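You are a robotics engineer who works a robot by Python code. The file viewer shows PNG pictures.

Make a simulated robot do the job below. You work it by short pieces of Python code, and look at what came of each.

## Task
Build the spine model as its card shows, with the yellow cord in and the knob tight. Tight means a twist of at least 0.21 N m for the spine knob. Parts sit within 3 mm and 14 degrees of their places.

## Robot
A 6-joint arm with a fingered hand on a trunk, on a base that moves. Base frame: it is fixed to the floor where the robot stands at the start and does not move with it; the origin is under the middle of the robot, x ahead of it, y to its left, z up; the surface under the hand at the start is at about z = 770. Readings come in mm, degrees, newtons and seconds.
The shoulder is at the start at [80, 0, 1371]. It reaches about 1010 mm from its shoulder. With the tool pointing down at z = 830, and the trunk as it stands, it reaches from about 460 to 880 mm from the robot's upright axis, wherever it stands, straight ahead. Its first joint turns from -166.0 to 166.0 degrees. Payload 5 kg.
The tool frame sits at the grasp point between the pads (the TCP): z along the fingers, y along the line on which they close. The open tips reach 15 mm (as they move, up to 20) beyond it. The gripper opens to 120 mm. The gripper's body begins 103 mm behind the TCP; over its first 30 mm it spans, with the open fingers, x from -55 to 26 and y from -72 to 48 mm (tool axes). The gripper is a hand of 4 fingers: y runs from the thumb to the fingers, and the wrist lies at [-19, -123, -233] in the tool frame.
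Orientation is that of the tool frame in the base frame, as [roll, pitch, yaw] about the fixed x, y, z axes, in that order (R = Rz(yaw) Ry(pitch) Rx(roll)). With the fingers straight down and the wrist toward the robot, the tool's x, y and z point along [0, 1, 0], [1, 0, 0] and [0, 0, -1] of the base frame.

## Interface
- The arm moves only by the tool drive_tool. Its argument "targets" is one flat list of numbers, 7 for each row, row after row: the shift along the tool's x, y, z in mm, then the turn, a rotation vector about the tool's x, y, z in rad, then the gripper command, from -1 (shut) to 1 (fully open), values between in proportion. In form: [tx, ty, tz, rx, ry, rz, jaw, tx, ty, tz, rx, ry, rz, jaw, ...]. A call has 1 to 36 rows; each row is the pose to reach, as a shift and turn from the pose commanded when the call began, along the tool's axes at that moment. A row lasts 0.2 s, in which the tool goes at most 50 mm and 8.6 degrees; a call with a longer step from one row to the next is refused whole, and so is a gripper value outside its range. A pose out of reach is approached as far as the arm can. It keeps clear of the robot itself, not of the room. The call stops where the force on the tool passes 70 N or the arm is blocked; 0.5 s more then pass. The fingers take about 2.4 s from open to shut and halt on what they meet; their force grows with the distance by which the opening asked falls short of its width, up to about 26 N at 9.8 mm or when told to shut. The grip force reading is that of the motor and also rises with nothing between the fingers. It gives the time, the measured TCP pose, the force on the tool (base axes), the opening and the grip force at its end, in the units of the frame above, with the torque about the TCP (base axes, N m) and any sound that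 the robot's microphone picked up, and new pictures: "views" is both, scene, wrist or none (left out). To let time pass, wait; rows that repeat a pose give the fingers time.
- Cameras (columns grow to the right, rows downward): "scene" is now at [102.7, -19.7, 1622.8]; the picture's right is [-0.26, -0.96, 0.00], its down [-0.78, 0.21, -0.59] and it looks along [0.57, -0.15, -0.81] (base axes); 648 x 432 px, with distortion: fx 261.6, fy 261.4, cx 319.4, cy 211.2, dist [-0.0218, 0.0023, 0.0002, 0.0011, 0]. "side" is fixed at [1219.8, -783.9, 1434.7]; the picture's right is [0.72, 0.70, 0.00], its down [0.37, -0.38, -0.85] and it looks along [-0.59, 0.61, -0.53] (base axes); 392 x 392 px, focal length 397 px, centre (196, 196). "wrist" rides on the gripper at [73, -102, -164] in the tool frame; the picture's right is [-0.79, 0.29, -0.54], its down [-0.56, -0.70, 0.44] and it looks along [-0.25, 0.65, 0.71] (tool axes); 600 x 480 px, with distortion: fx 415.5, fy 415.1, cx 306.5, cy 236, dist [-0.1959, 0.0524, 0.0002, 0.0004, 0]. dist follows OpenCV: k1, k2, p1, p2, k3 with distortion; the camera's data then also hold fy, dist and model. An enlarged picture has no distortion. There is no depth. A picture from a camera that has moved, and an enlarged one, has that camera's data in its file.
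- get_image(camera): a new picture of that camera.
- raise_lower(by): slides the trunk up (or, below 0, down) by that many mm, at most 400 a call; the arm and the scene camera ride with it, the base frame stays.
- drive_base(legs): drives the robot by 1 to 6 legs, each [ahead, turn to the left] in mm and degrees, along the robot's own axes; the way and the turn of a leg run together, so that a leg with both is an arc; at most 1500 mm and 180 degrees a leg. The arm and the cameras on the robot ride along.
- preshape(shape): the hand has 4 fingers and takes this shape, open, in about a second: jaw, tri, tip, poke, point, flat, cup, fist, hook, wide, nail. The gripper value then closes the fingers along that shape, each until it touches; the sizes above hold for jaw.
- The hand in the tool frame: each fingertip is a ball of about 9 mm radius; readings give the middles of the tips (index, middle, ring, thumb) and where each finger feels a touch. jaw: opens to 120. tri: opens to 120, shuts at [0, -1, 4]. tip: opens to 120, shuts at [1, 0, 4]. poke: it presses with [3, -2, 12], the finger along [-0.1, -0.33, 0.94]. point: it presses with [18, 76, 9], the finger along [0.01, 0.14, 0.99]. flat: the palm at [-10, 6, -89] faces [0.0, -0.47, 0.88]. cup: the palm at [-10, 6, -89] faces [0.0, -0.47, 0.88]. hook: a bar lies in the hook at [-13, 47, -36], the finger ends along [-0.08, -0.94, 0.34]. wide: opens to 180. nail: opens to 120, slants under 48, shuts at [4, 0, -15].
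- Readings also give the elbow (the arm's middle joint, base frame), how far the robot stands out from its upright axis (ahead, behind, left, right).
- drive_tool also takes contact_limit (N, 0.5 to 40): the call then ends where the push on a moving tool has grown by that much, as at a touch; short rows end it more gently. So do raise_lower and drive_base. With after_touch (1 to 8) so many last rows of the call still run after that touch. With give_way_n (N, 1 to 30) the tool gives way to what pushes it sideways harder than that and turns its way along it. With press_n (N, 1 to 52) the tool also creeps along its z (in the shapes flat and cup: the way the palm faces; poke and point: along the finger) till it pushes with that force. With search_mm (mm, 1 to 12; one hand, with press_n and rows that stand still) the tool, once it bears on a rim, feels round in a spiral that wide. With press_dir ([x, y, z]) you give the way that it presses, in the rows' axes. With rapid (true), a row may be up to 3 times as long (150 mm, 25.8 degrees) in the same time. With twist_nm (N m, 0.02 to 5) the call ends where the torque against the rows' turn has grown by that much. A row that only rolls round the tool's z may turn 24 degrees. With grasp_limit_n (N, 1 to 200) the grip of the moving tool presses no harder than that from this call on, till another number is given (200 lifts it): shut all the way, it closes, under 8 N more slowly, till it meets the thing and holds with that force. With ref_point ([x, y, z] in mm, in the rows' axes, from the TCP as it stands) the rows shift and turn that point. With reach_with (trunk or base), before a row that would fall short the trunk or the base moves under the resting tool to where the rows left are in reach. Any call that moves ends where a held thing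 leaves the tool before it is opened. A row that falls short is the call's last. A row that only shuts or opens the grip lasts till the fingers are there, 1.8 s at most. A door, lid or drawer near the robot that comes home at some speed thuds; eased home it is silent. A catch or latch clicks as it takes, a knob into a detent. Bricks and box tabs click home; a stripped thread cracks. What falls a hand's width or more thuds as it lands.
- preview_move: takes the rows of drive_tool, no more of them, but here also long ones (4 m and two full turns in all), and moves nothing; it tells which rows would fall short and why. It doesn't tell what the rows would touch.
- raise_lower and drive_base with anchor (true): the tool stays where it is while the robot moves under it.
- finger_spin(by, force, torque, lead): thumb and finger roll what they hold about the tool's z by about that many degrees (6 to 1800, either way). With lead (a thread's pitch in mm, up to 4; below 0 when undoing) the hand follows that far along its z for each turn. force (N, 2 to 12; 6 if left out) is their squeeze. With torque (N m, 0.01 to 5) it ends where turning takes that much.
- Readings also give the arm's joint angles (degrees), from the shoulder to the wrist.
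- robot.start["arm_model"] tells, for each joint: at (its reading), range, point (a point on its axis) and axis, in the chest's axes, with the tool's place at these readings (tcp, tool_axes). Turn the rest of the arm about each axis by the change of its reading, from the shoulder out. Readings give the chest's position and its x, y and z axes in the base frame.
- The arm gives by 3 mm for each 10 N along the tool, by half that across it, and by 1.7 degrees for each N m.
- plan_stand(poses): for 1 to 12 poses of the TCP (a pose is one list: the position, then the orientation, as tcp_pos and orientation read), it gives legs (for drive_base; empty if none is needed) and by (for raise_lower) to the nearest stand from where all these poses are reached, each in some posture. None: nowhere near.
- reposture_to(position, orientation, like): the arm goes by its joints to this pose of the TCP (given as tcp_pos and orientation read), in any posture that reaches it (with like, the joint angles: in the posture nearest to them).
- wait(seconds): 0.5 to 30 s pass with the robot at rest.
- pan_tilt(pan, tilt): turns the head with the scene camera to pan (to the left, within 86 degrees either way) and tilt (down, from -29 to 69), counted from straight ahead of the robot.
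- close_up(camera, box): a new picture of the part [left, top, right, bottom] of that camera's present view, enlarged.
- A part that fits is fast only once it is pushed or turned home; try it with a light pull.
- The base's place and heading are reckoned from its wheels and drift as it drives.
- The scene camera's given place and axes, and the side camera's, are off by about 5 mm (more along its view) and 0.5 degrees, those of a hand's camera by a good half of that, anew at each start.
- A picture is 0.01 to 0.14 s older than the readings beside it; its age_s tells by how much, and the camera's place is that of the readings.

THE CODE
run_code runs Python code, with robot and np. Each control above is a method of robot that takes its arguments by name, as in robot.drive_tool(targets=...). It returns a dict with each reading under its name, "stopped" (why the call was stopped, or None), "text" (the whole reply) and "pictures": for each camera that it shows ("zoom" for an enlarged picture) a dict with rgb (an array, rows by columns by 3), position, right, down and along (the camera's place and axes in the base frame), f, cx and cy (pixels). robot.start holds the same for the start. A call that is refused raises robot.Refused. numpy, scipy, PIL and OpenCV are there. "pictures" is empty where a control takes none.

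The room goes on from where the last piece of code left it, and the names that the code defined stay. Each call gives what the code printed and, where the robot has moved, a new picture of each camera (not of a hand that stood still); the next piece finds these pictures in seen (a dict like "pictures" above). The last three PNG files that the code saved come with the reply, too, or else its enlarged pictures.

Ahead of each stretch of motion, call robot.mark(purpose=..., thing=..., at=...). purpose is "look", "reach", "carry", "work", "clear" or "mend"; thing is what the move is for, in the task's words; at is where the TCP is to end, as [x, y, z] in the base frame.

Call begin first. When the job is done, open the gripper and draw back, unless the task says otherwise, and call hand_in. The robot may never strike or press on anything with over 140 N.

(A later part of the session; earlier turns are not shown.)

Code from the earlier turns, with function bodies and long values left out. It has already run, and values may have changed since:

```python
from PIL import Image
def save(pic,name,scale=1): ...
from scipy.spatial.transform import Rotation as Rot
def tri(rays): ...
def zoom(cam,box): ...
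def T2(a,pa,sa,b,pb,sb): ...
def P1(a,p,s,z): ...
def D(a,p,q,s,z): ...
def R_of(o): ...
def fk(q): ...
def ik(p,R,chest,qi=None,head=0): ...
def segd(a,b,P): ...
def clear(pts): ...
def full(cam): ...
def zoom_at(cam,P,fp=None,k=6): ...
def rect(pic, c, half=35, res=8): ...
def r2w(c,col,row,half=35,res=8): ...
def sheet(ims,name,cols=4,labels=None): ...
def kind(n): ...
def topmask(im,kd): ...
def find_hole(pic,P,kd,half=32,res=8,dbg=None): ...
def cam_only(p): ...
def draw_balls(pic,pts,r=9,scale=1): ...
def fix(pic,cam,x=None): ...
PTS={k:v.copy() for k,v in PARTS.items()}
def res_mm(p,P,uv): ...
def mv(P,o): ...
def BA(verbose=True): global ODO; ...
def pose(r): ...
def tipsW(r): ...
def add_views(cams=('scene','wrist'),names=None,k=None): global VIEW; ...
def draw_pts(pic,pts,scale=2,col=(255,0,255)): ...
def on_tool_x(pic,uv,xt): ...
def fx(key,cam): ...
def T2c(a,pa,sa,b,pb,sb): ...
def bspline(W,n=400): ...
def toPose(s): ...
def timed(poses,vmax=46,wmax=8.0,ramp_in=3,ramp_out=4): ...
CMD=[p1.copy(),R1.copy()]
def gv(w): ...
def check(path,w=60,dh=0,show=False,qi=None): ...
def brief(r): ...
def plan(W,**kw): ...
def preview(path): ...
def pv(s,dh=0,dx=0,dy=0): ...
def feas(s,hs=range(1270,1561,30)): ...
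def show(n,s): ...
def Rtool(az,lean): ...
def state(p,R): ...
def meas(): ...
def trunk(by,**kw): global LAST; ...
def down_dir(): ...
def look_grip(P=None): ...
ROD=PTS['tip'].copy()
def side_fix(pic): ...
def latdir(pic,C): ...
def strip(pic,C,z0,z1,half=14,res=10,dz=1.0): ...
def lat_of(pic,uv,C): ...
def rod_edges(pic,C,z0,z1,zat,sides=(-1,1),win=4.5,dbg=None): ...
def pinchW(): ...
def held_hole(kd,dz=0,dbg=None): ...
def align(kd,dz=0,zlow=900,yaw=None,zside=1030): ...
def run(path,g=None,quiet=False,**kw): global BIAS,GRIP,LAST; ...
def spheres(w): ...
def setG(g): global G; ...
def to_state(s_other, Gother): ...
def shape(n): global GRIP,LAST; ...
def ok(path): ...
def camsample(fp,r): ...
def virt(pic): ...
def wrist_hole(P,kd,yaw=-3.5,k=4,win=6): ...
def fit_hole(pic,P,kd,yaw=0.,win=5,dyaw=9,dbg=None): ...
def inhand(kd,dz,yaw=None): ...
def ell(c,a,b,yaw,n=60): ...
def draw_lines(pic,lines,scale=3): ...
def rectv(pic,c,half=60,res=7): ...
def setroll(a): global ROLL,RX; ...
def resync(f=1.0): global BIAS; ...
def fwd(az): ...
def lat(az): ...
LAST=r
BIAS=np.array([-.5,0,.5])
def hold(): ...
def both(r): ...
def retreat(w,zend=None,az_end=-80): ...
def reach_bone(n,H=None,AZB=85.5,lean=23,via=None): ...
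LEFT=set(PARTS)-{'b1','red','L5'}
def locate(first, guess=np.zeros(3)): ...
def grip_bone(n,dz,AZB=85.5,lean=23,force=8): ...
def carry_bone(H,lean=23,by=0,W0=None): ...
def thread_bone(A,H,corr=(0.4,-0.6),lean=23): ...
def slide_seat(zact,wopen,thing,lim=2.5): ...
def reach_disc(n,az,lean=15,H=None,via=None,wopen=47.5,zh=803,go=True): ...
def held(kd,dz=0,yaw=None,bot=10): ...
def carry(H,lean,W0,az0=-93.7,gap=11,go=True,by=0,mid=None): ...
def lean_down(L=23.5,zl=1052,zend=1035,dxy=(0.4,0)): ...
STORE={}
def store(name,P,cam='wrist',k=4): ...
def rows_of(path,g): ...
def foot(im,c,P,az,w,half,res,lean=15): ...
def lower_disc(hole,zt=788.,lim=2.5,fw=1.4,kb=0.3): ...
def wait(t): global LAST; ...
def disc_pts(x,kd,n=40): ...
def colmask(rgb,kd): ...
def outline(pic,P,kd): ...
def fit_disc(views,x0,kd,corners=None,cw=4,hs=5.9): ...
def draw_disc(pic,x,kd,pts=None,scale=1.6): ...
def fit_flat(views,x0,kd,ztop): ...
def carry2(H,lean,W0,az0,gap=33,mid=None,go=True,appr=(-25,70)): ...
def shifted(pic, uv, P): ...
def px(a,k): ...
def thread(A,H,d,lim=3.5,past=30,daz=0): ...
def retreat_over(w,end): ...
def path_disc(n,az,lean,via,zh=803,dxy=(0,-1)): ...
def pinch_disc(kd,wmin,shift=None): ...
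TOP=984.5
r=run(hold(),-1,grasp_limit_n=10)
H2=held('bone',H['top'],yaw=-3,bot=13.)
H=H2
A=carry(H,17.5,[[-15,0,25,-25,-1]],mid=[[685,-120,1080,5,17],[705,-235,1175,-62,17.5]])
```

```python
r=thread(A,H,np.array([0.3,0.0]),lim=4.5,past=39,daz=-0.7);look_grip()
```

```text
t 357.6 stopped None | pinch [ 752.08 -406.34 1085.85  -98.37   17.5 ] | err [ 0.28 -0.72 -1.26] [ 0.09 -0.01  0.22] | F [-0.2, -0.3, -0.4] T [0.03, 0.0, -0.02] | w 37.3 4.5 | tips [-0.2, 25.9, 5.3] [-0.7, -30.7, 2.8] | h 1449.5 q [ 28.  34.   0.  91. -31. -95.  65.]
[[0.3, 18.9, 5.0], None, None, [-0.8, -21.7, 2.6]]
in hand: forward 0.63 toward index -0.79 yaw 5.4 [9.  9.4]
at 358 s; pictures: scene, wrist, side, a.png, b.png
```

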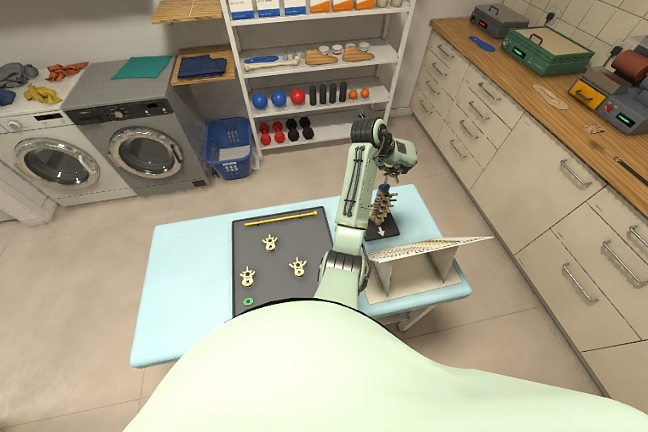

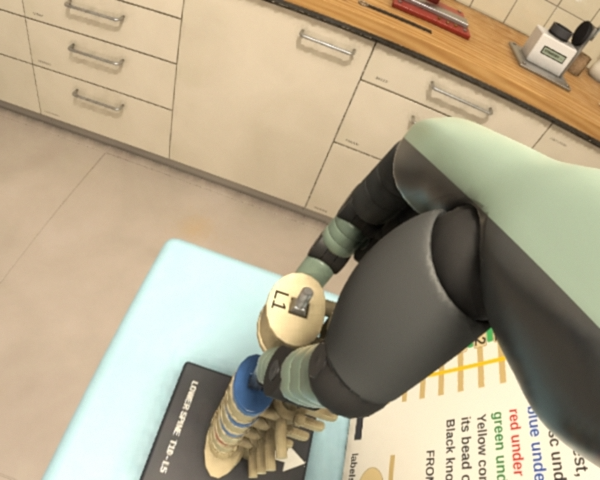

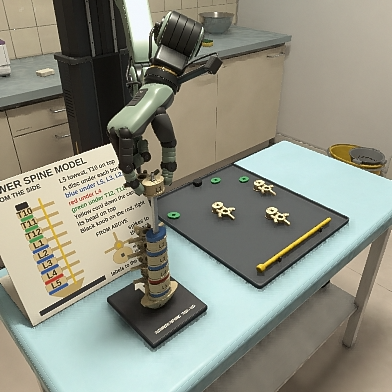

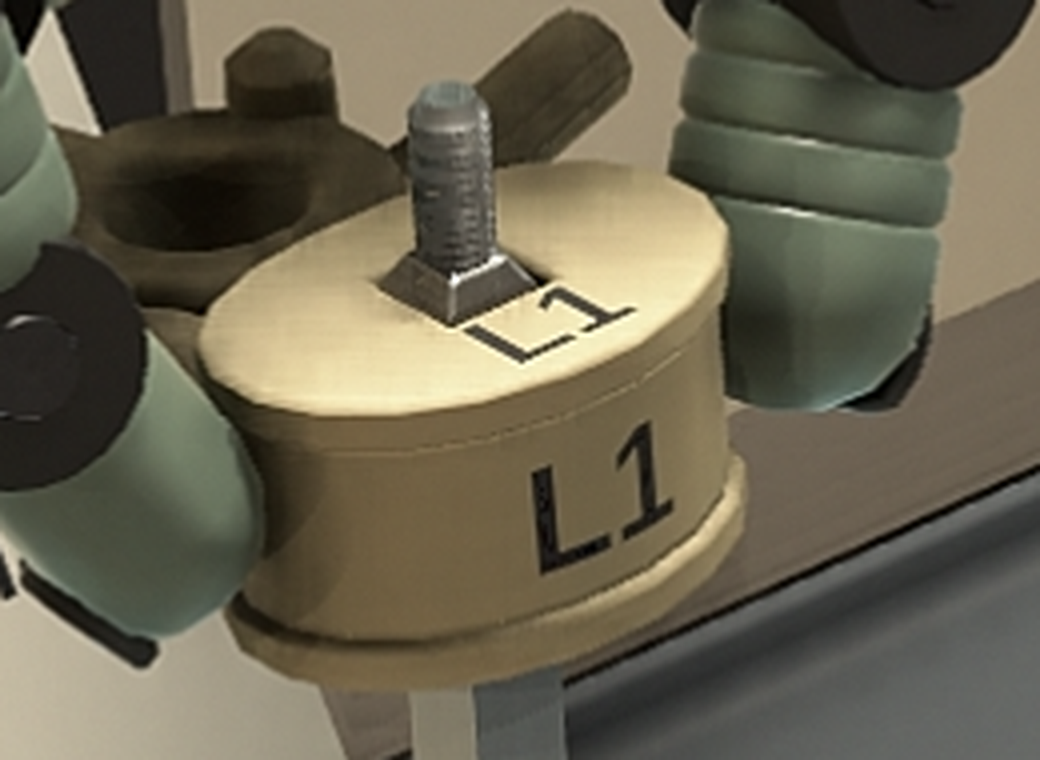

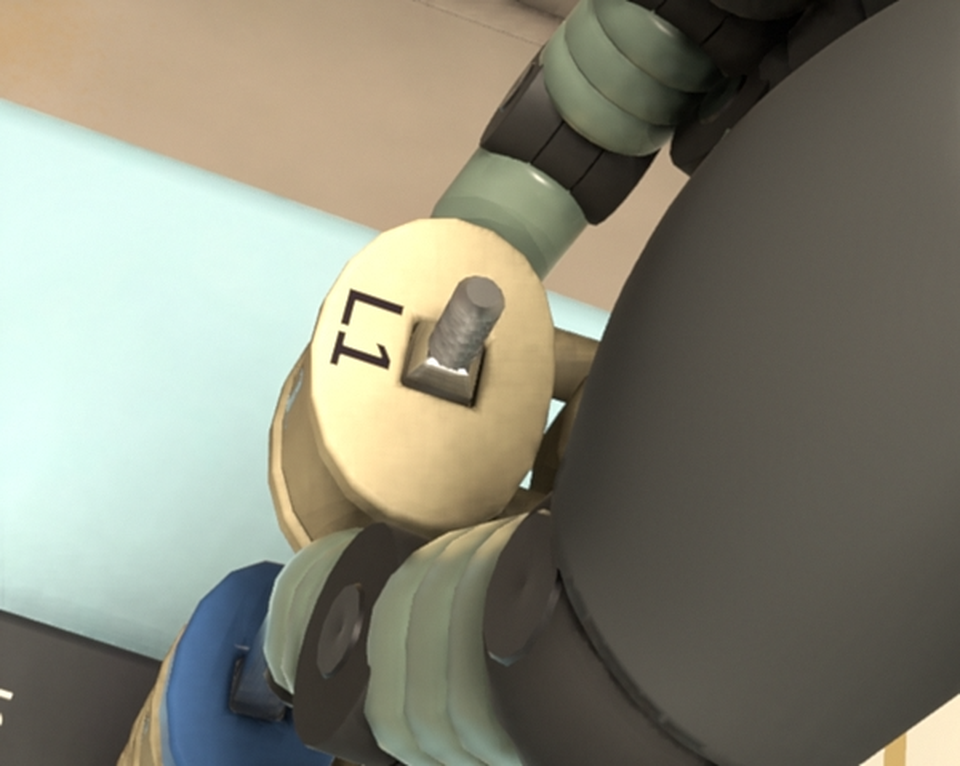

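```python
slide_seat(TOP+13.3,53,'bone L1')
```

```text
t 359.3 stopped None | pinch [ 750.78 -406.74 1004.95  -98.37   17.5 ] | err [-1.02 -1.12 -2.81] [ 0.09 -0.01  0.22] | F [-0.5, 0.1, -1.2] T [0.0, 0.01, 0.01] | w 35.9 3.5 | tips [1.1, 26.4, 4.9] [0.2, -29.9, 3.7] | h 1449.5 q [ 28.  30.   0.  85. -31. -85.  71.]
t 361.2 stopped stopped in row 7: the force on the tool changed by as much as was asked; the commanded pose now lies on the row's line, as far along as the tool got | pinch [ 751.68 -407.94  997.55  -98.37   17.5 ] | err [-0.12 -2.32 -2.07] [ 0.09 -0.01  0.22] | F [0.6, -0.9, -0.1] T [-0.01, 0.01, -0.02] | w 36.1 5.9 | tips [1.1, 26.4, 4.9] [0.2, -29.9, 3.7] | h 1449.5 q [ 28.  30.   0.  84. -31. -84.  71.]
seated at 997.5543884524385 expected 997.8
t 362.9 stopped None | pinch [ 751.88 -407.64  997.55  -98.37   17.5 ] | err [ 0.08 -2.02 -2.07] [ 0.09 -0.01  0.22] | F [-0.4, 0.4, 0.3] T [-0.02, 0.05, 0.01] | w 53.7 0.0 | tips [-0.6, 35.3, 5.4] [0.9, -37.6, 3.5] | h 1449.5 q [ 28.  30.   0.  84. -31. -84.  71.]
at 363 s; pictures: scene, wrist, side, a.png
```

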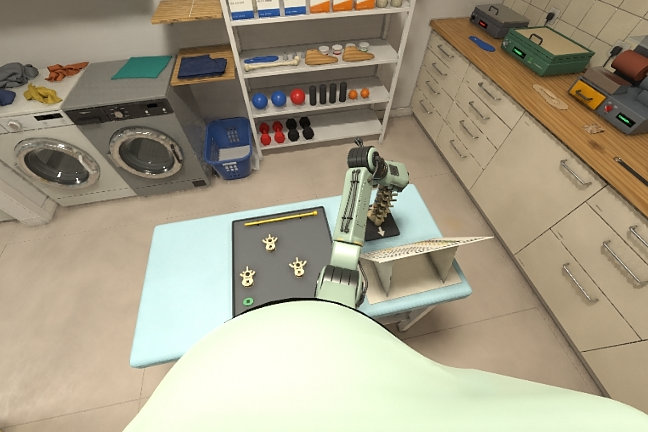

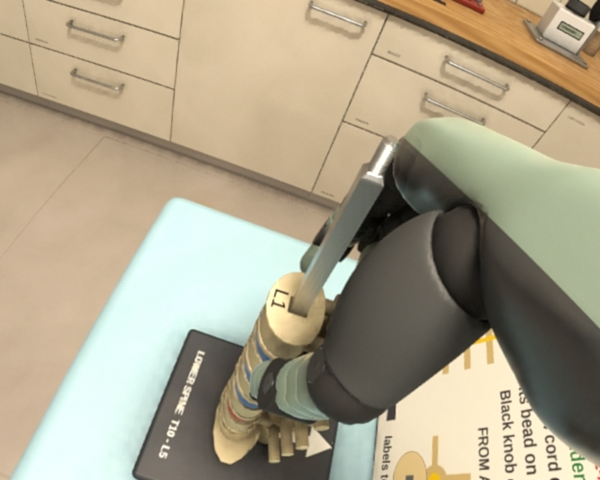

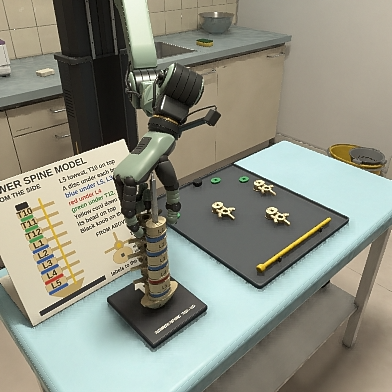

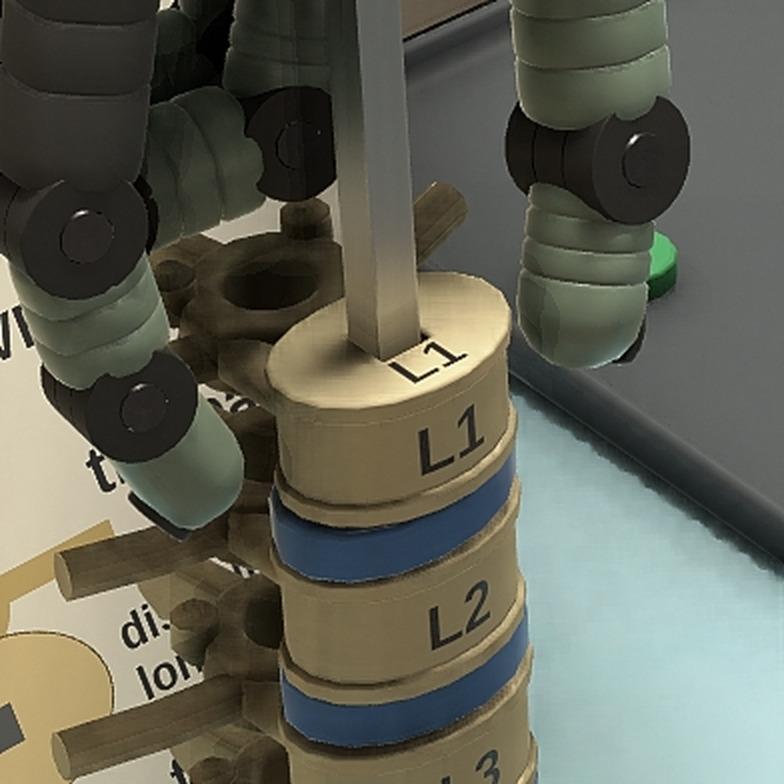

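```python
TOP=1007.2
retreat(54,zend=1030,az_end=-65)
shape('nail');setroll(1.4);brief(LAST)
b=PTS['g2'];robot.mark(purpose='reach',thing='green disc',at=[float(b[0]),float(b[1]),771.])
e=np.r_[b[:2]+[1.5,-2],801,87.5,2]
path=plan([[640,-90,1000,-10,12],[540,60,900,60,4],e+[2,0,50,-5,0],e+[0,0,30,0,0],e+[0,0,15,0,0],e],ramp_out=5);T=check(path,w=70)
assert ok(path+[toPose(e-[0,0,d,0,0]) for d in (8,17)]) and T[:,3].min()>88 and T[:,4].min()>40 and T[:,5].min()>20
r=run(path,np.interp(np.arange(len(path)),[0,10],[.8,gv(43)]))
sh=locate('g2',-BIAS*[0,0,1]);look_grip()
o=wrist_hole(PTS['g2']+sh,'green',win=7);print(o['P'],o['yaw'],o['size']);Image.fromarray(o['img']).save('c.png')
```

```text
rows 10 ikerr 0.0 j4min 86 j6min -92 armaxis-card 146 hand-card 143 hand-rod 9 lowest 998
t 365.5 stopped None | pinch [ 686.42 -264.7  1029.32  -64.97   20.  ] | err [ 1.42  0.31 -0.68] [-0.17 -0.08  0.03] | F [-0.4, -1.6, 0.3] T [-0.02, 0.01, 0.01] | w 53.1 0.2 | tips [-0.6, 35.3, 5.4] [0.2, -36.0, 3.3] | h 1448.5 q [ 28.  11.   0. 119.  -9. -87.  41.]
t 366.4 stopped None | pinch [ 681.88 -266.69 1048.8   -65.04   20.  ] | err [0.74 0.57 0.56] [0.1  0.05 0.08] | F [0.6, -0.6, 0.5] T [0.0, 0.01, 0.01] | w 108.3 0.0 | tips [0.1, 68.3, 3.3] [-0.4, -69.2, 2.9] | h 1448.5 q [ 28.  11.   0. 119.  -9. -87.  41.]
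rows 24 ikerr 0.0 j4min 101 j6min -100 armaxis-card 176 hand-card 121 hand-rod 84 lowest 790
t 372.7 stopped None | pinch [476.5   86.38 801.15  87.8    1.9 ] | err [-0.9   2.    0.15] [-0.  -0.1  0.3] | F [-0.1, -0.3, -0.9] T [-0.01, 0.04, 0.01] | w 43.2 0.1 | tips [3.0, 31.5, -14.8] [2.9, -30.2, -15.6] | h 1448.5 q [  8.  -9.   0. 101.  38. -96. -92.]
shift [ 2.98 -4.32 -0.66] {'g2': np.float64(0.2)}
[479.    81.68 785.03] -4.4733843794753465 [10.5 10.2]
at 373 s; pictures: scene, wrist, side, a.png, b.png, c.png
```

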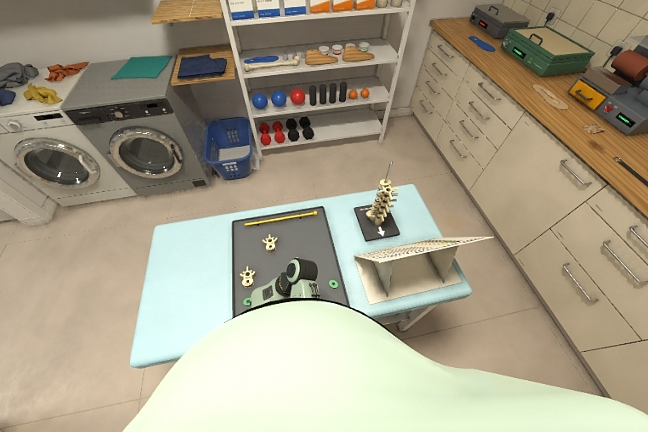

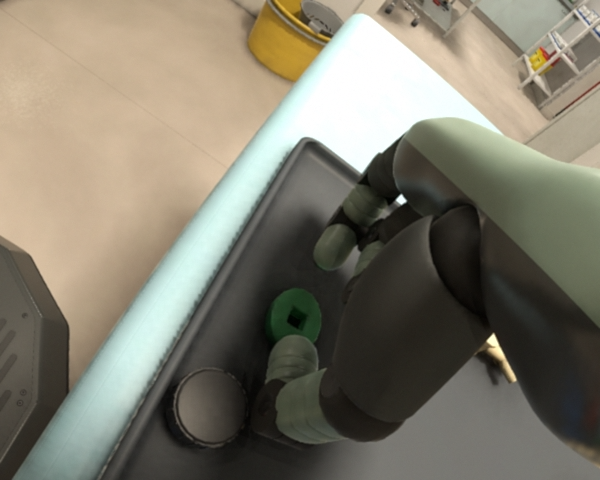

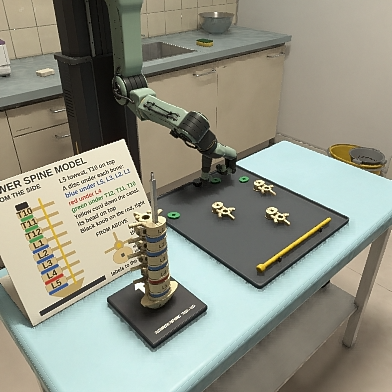

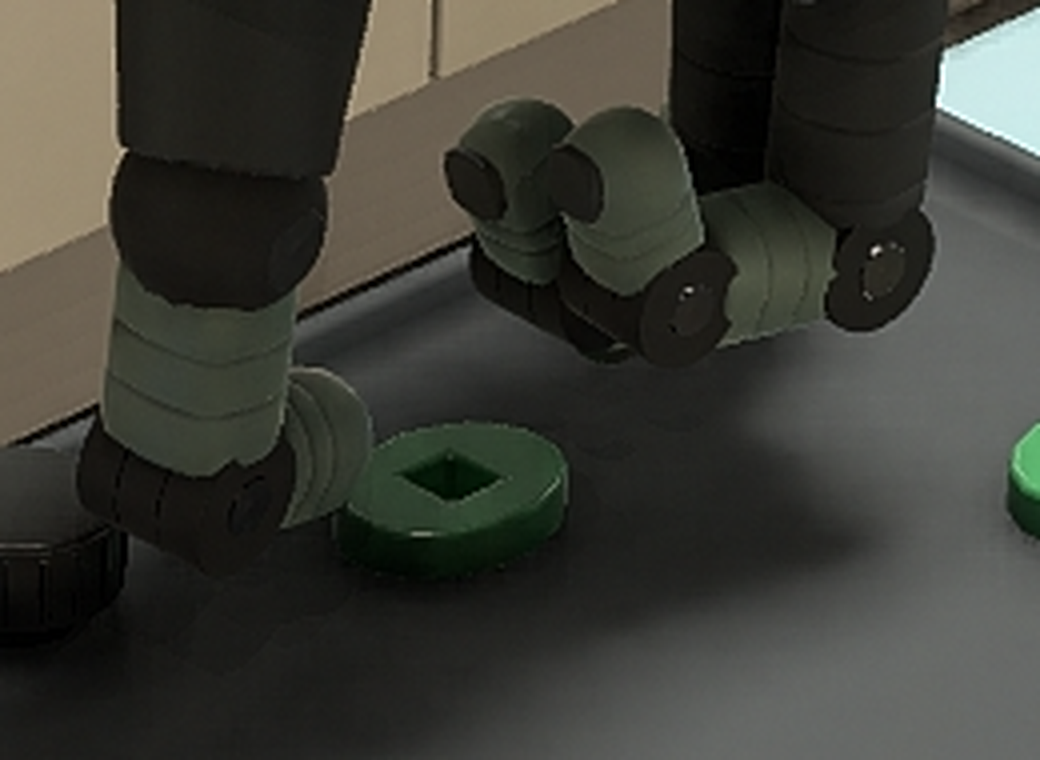

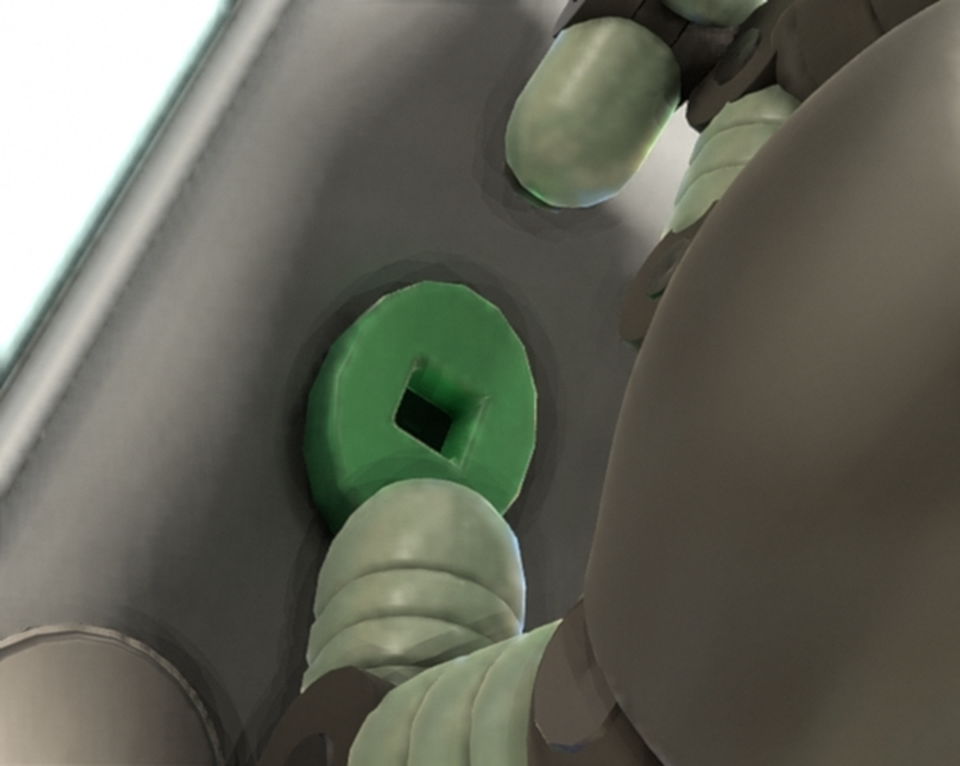

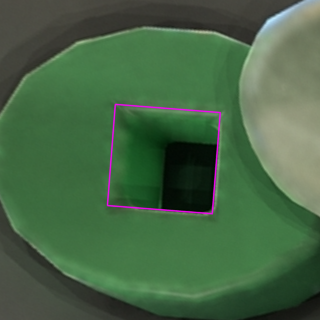

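```python
store('knob_wD',np.array([448,25,795.]),k=4);STORE['shiftD']=sh.copy()
s=state(*CMD);az,lean=86.3,2;xy=np.array([479.0,81.8])-1.8*fwd(az)+0.3*lat(az)
path=[toPose(np.r_[0.4*s[:2]+0.6*xy,800,87,2])]+[toPose(np.r_[xy,z,az,lean]) for z in [798]+list(np.arange(795,781,-2.))];assert ok(path)
r=run(path,contact_limit=2.5);print(r.get('touch'))
o=inhand('green',-1.8,yaw=-4);look_grip();Image.fromarray(o['img']).save('c.png')
```

```text
t 375.1 stopped stopped in row 9: the force on the tool changed by as much as was asked; the commanded pose now lies on the row's line, as far along as the tool got | pinch [478.01  83.02 786.75  86.3    2.  ] | err [-2.81  1.04  0.09] [-0.  0.  0.] | F [-0.2, 1.1, 0.5] T [-0.03, 0.01, 0.02] | w 43.2 0.0 | tips [3.0, 31.5, -14.8] [2.6, -30.8, -16.9] | h 1448.5 q [  8.  -9.   0.  98.  38. -94. -93.]
[None, None, None, [2.4, -31.1, -6.4]]
in hand: forward 0.83 toward index 0.77 yaw -0.5 [10.6 11. ]
at 375 s; pictures: scene, wrist, side, a.png, b.png, c.png
```

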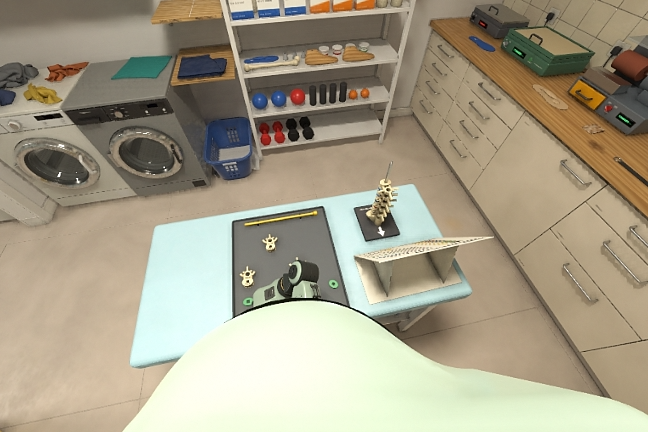

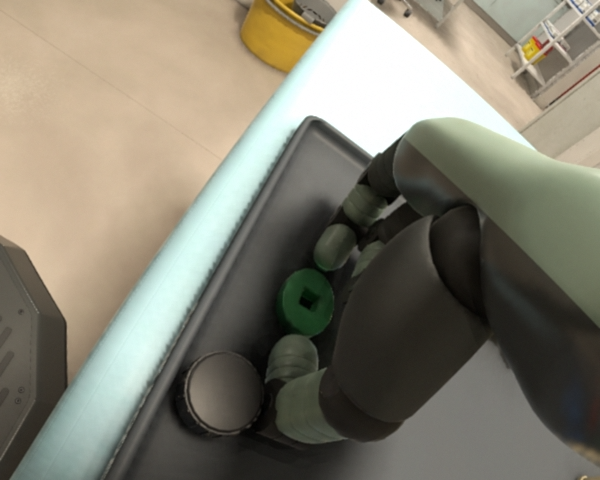

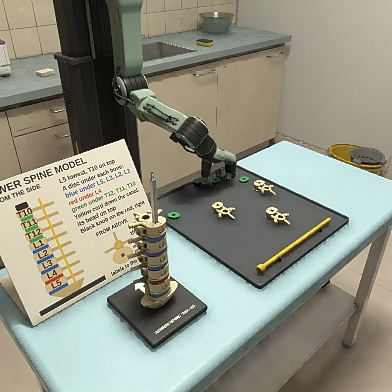

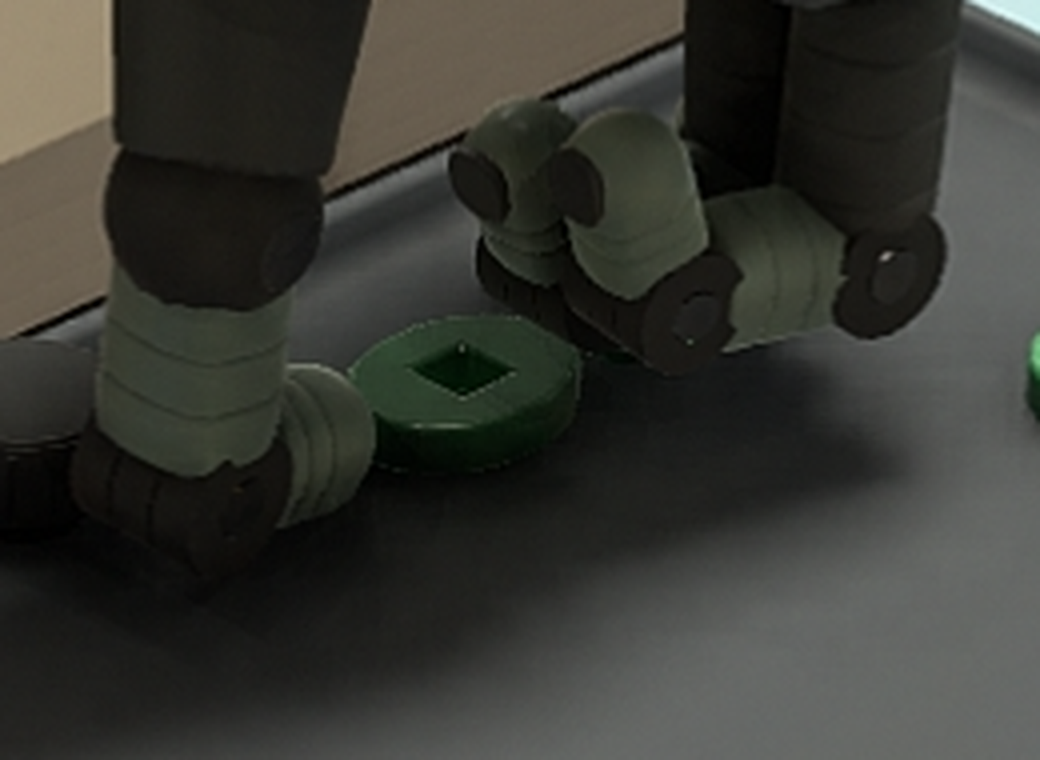

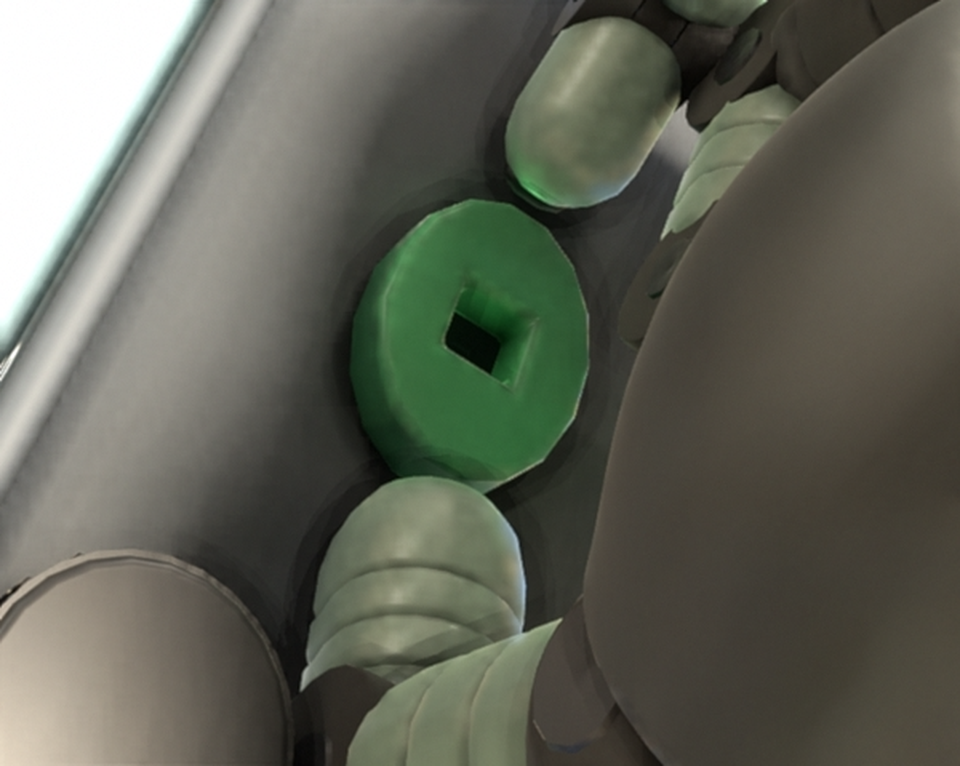

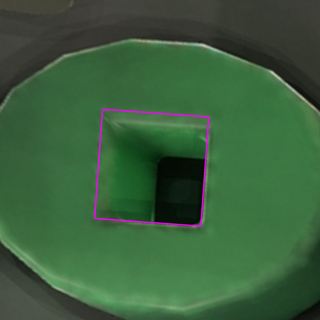

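```python
robot.mark(purpose='carry',thing='green disc',at=[float(ROD[0]),float(ROD[1]),float(TOP-5)])
good=pinch_disc('green',25,shift=-0.6*fwd(86.3));print(good)
o=inhand('green',-3,yaw=-4);look_grip();Image.fromarray(o['img']).save('c.png')
```

```text
t 376.4 stopped None | pinch [479.17  83.17 785.15  86.19   1.9 ] | err [-2.21  1.28 -1.51] [ 0.19 -0.11 -0.11] | F [-0.2, 0.0, 2.6] T [-0.01, 0.02, 0.03] | w 33.8 5.4 | tips [4.5, 23.9, -15.8] [3.0, -28.2, -16.3] | h 1448.5 q [  8.  -9.   0.  98.  38. -94. -93.]
[[6.3, 17.0, -12.2], None, None, [3.5, -21.8, -12.9]]
t 377.4 stopped None | pinch [479.74  83.27 806.34  86.19   1.8 ] | err [-1.61  1.38 -0.31] [ 0.19 -0.21 -0.11] | F [-0.3, 0.0, -0.2] T [0.01, -0.01, 0.02] | w 31.9 3.0 | tips [3.9, 24.4, -14.4] [2.5, -27.1, -17.1] | h 1448.5 q [  8.  -9.   0. 102.  38. -97. -91.]
[[5.3, 18.6, -13.3], None, None, [4.8, -19.1, -13.6]]
True
in hand: forward 2.01 toward index 0.08 yaw -2.0 [11.1 11.2]
at 377 s; pictures: scene, wrist, side, a.png, b.png, c.png
```

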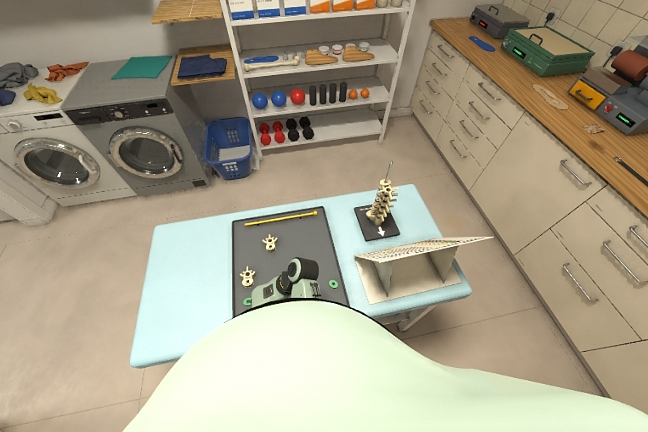

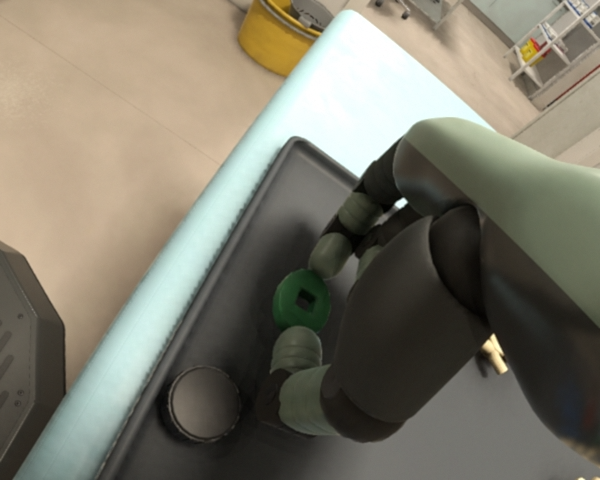

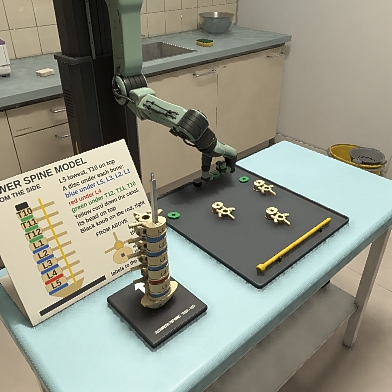

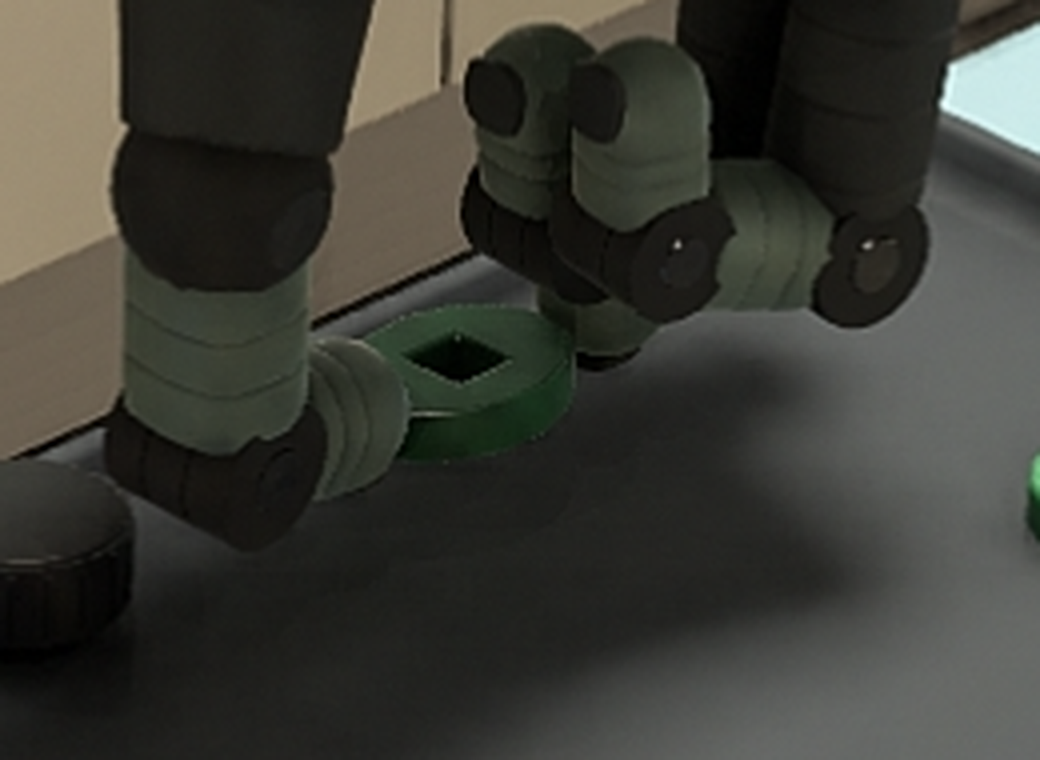

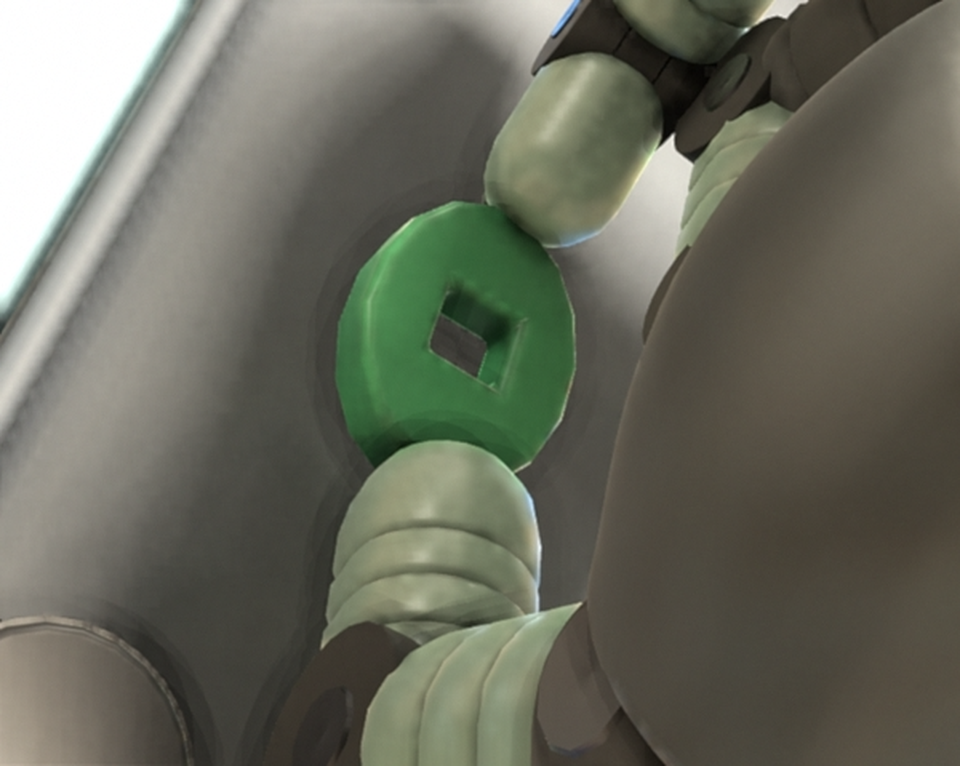

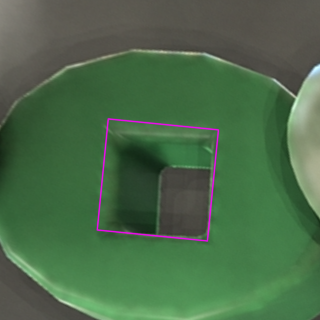

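```python
def disc_pose(kd,dz,yaw,cn=None,use_side=True):
    s=state(*CMD);zw=virt(zoom('wrist',[245,245,365,365]));P=s[:3]+[0,0,dz]
    pw,bw=outline(zw,P,kd);g=bw[:,1]/bw[:,0];keep=(g<1.02)|(bw[:,2]>bw[:,0]*1.05);pw=pw[keep][::4]
    o=fit_hole(zw,P,kd,yaw=(yaw+45)%90-45,win=5)
    Rz=Rot.from_euler('z',o['yaw'],degrees=True)
    x,e=fit_disc([(zw,pw)],np.r_[o['P'],0,0,yaw],kd,[(zw,cn)] if cn is not None else None,hs=5.6)
    P_,R=disc_pts(x,kd);nz=R.apply([0,0,1]);d=x[:3]-s[:3]
    print('fwd',round(d[:2]@fwd(s[3]),2),'lat',round(d[:2]@lat(s[3]),2),'dz',round(d[2],1),'yaw',round(x[5],1),'res',round(e,2),'normal toward index',round(np.degrees(nz[:2]@lat(s[3])),1),'toward fwd',round(np.degrees(nz[:2]@fwd(s[3])),1))
    Image.fromarray(draw_disc(zw,x,kd,pw)).save('a.png');return x,zw
x,zw=disc_pose('green',-2,84.3)
zs_=side_fix(zoom_at('side',pinchW(),k=6));Image.fromarray(draw_disc(zs_,np.r_[x[:3]+BIAS,x[3:]],'green',None,5)[650:1300,550:1450]).save('b.png')
```

```text
fwd 3.44 lat -1.59 dz -1.2 yaw 88.7 res 0.06 normal toward index -0.6 toward fwd 0.3
at 377 s; pictures: a.png, b.png
```

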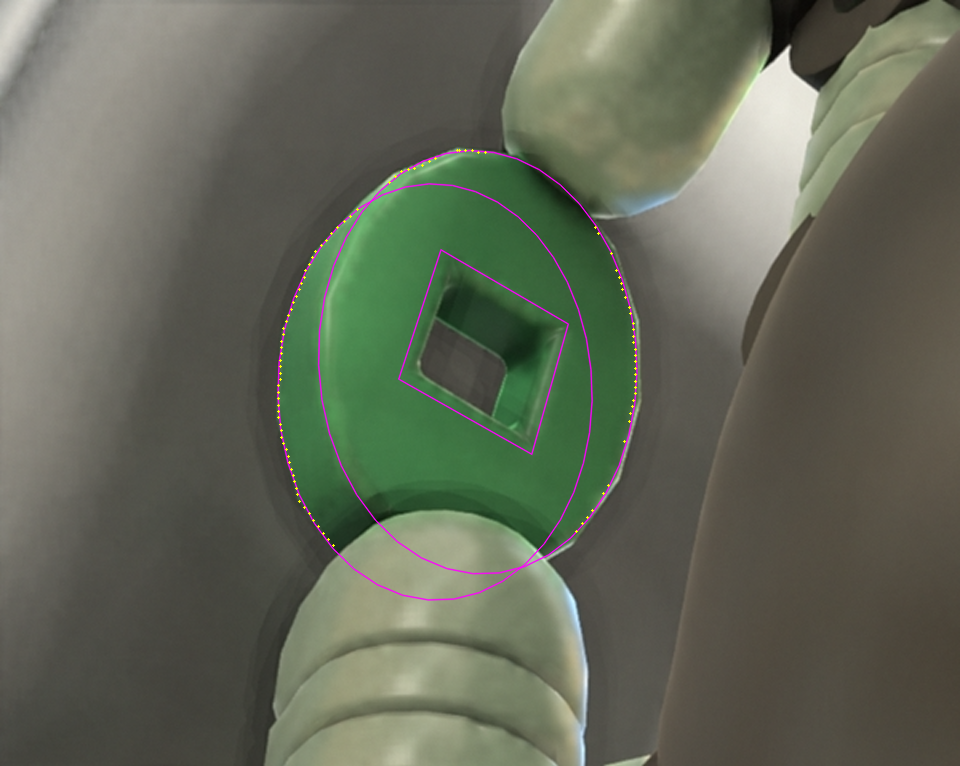

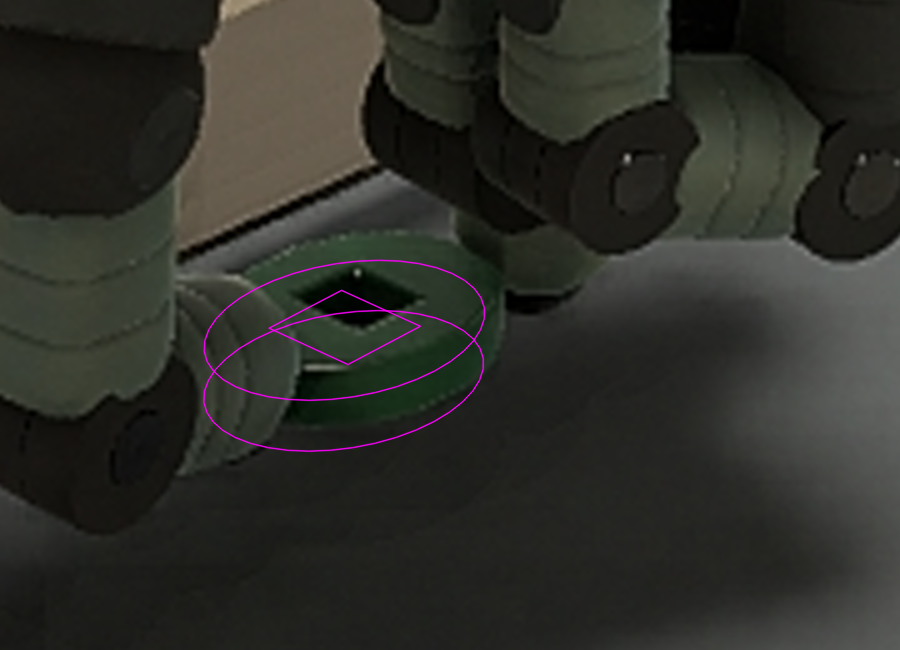

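```python
H=held('green',-2,-5,bot=9.);LEFT.discard('g2');print(H)
for lean in (2,6):
    for az0 in (-93.7,):
        try: p=carry(H,lean,[[5,0,35,-6,0],[90,-20,130,-60,3]],mid=[[670,-120,1100,-50,12]],go=False)
        except AssertionError: print('no',lean)
```

```text
in hand: forward 2.42 toward index -0.5 yaw 1.1 [11.3 11.1]
{'kd': 'green', 'top': -2, 'bot': 9.0, 'f': np.float64(2.4247827953730363), 'l': np.float64(-0.5031468169367772), 'yaw': np.float64(1.0776927008744224)}
rows 30 ikerr 0.0 j4min 81 j6min -114 armaxis-card 183 hand-card 139 hand-rod 20 lowest 805
rows 30 ikerr 0.0 j4min 85 j6min -113 armaxis-card 176 hand-card 139 hand-rod 19 lowest 805
at 377 s; pictures: scene, wrist, side, 1119_zoom.png
```

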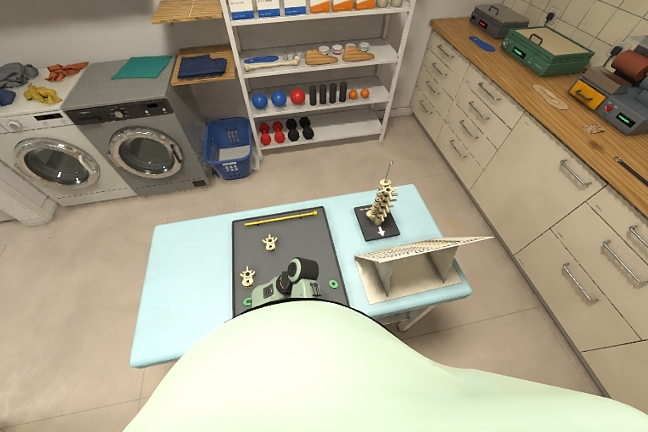

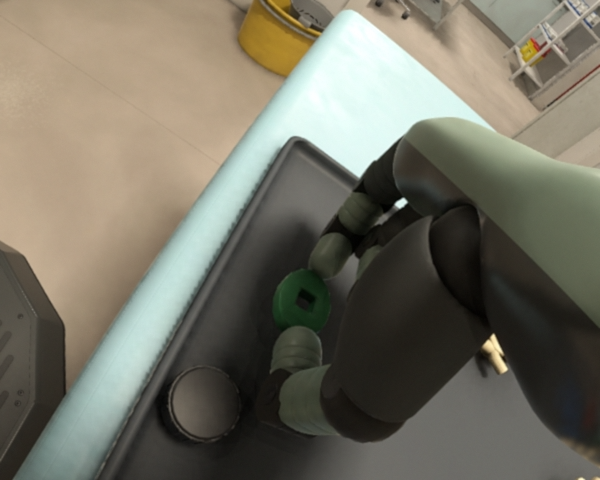

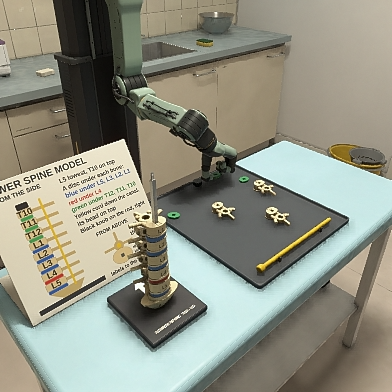

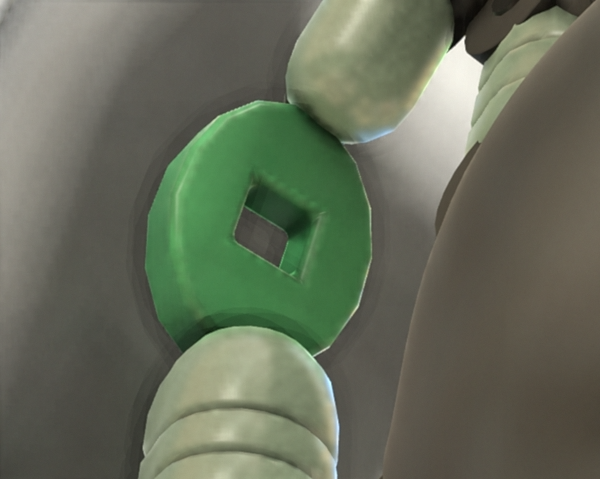

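```python
H['yaw']=0.3
A=carry(H,6,[[5,0,35,-6,0],[90,-20,130,-60,3]],mid=[[675,-130,1090,-52,13]])
print(LAST.get('touch'));look_grip()
```

```text
rows 30 ikerr 0.0 j4min 85 j6min -112 armaxis-card 175 hand-card 139 hand-rod 19 lowest 805
t 383.8 stopped None | pinch [ 750.01 -405.43 1131.04  -93.77    6.2 ] | err [-0.57  0.38 -1.53] [ 0.28 -0.22  0.23] | F [0.6, -0.6, -0.4] T [-0.01, 0.03, -0.01] | w 28.2 3.2 | tips [3.6, 22.7, -14.9] [2.6, -26.8, -16.2] | h 1448.5 q [  28.   41.    0.   85.  -33. -102.   54.]
in hand: forward 5.13 toward index -2.92 yaw -4.6 [11.6 10.6]
hole [ 753.03 -403.36 1125.63] resid 0.73 rel pinch [ 3.02  2.07 -5.42] yaw w/s -8.5 -8.2 size [11.9 10.8] [9.8 9.6]
rod wrist [-0.5 -0.5  0. ] side [0.33 0.1  0.  ] | hole-rod [1.21 1.64]  by triangulation [1.68 2.15]  by reading [-1.34  0.07]
[[6.0, 16.8, -10.8], None, None, [5.9, -19.7, -7.1]]
at 384 s; pictures: scene, wrist, side, c.png, a.png, b.png
```

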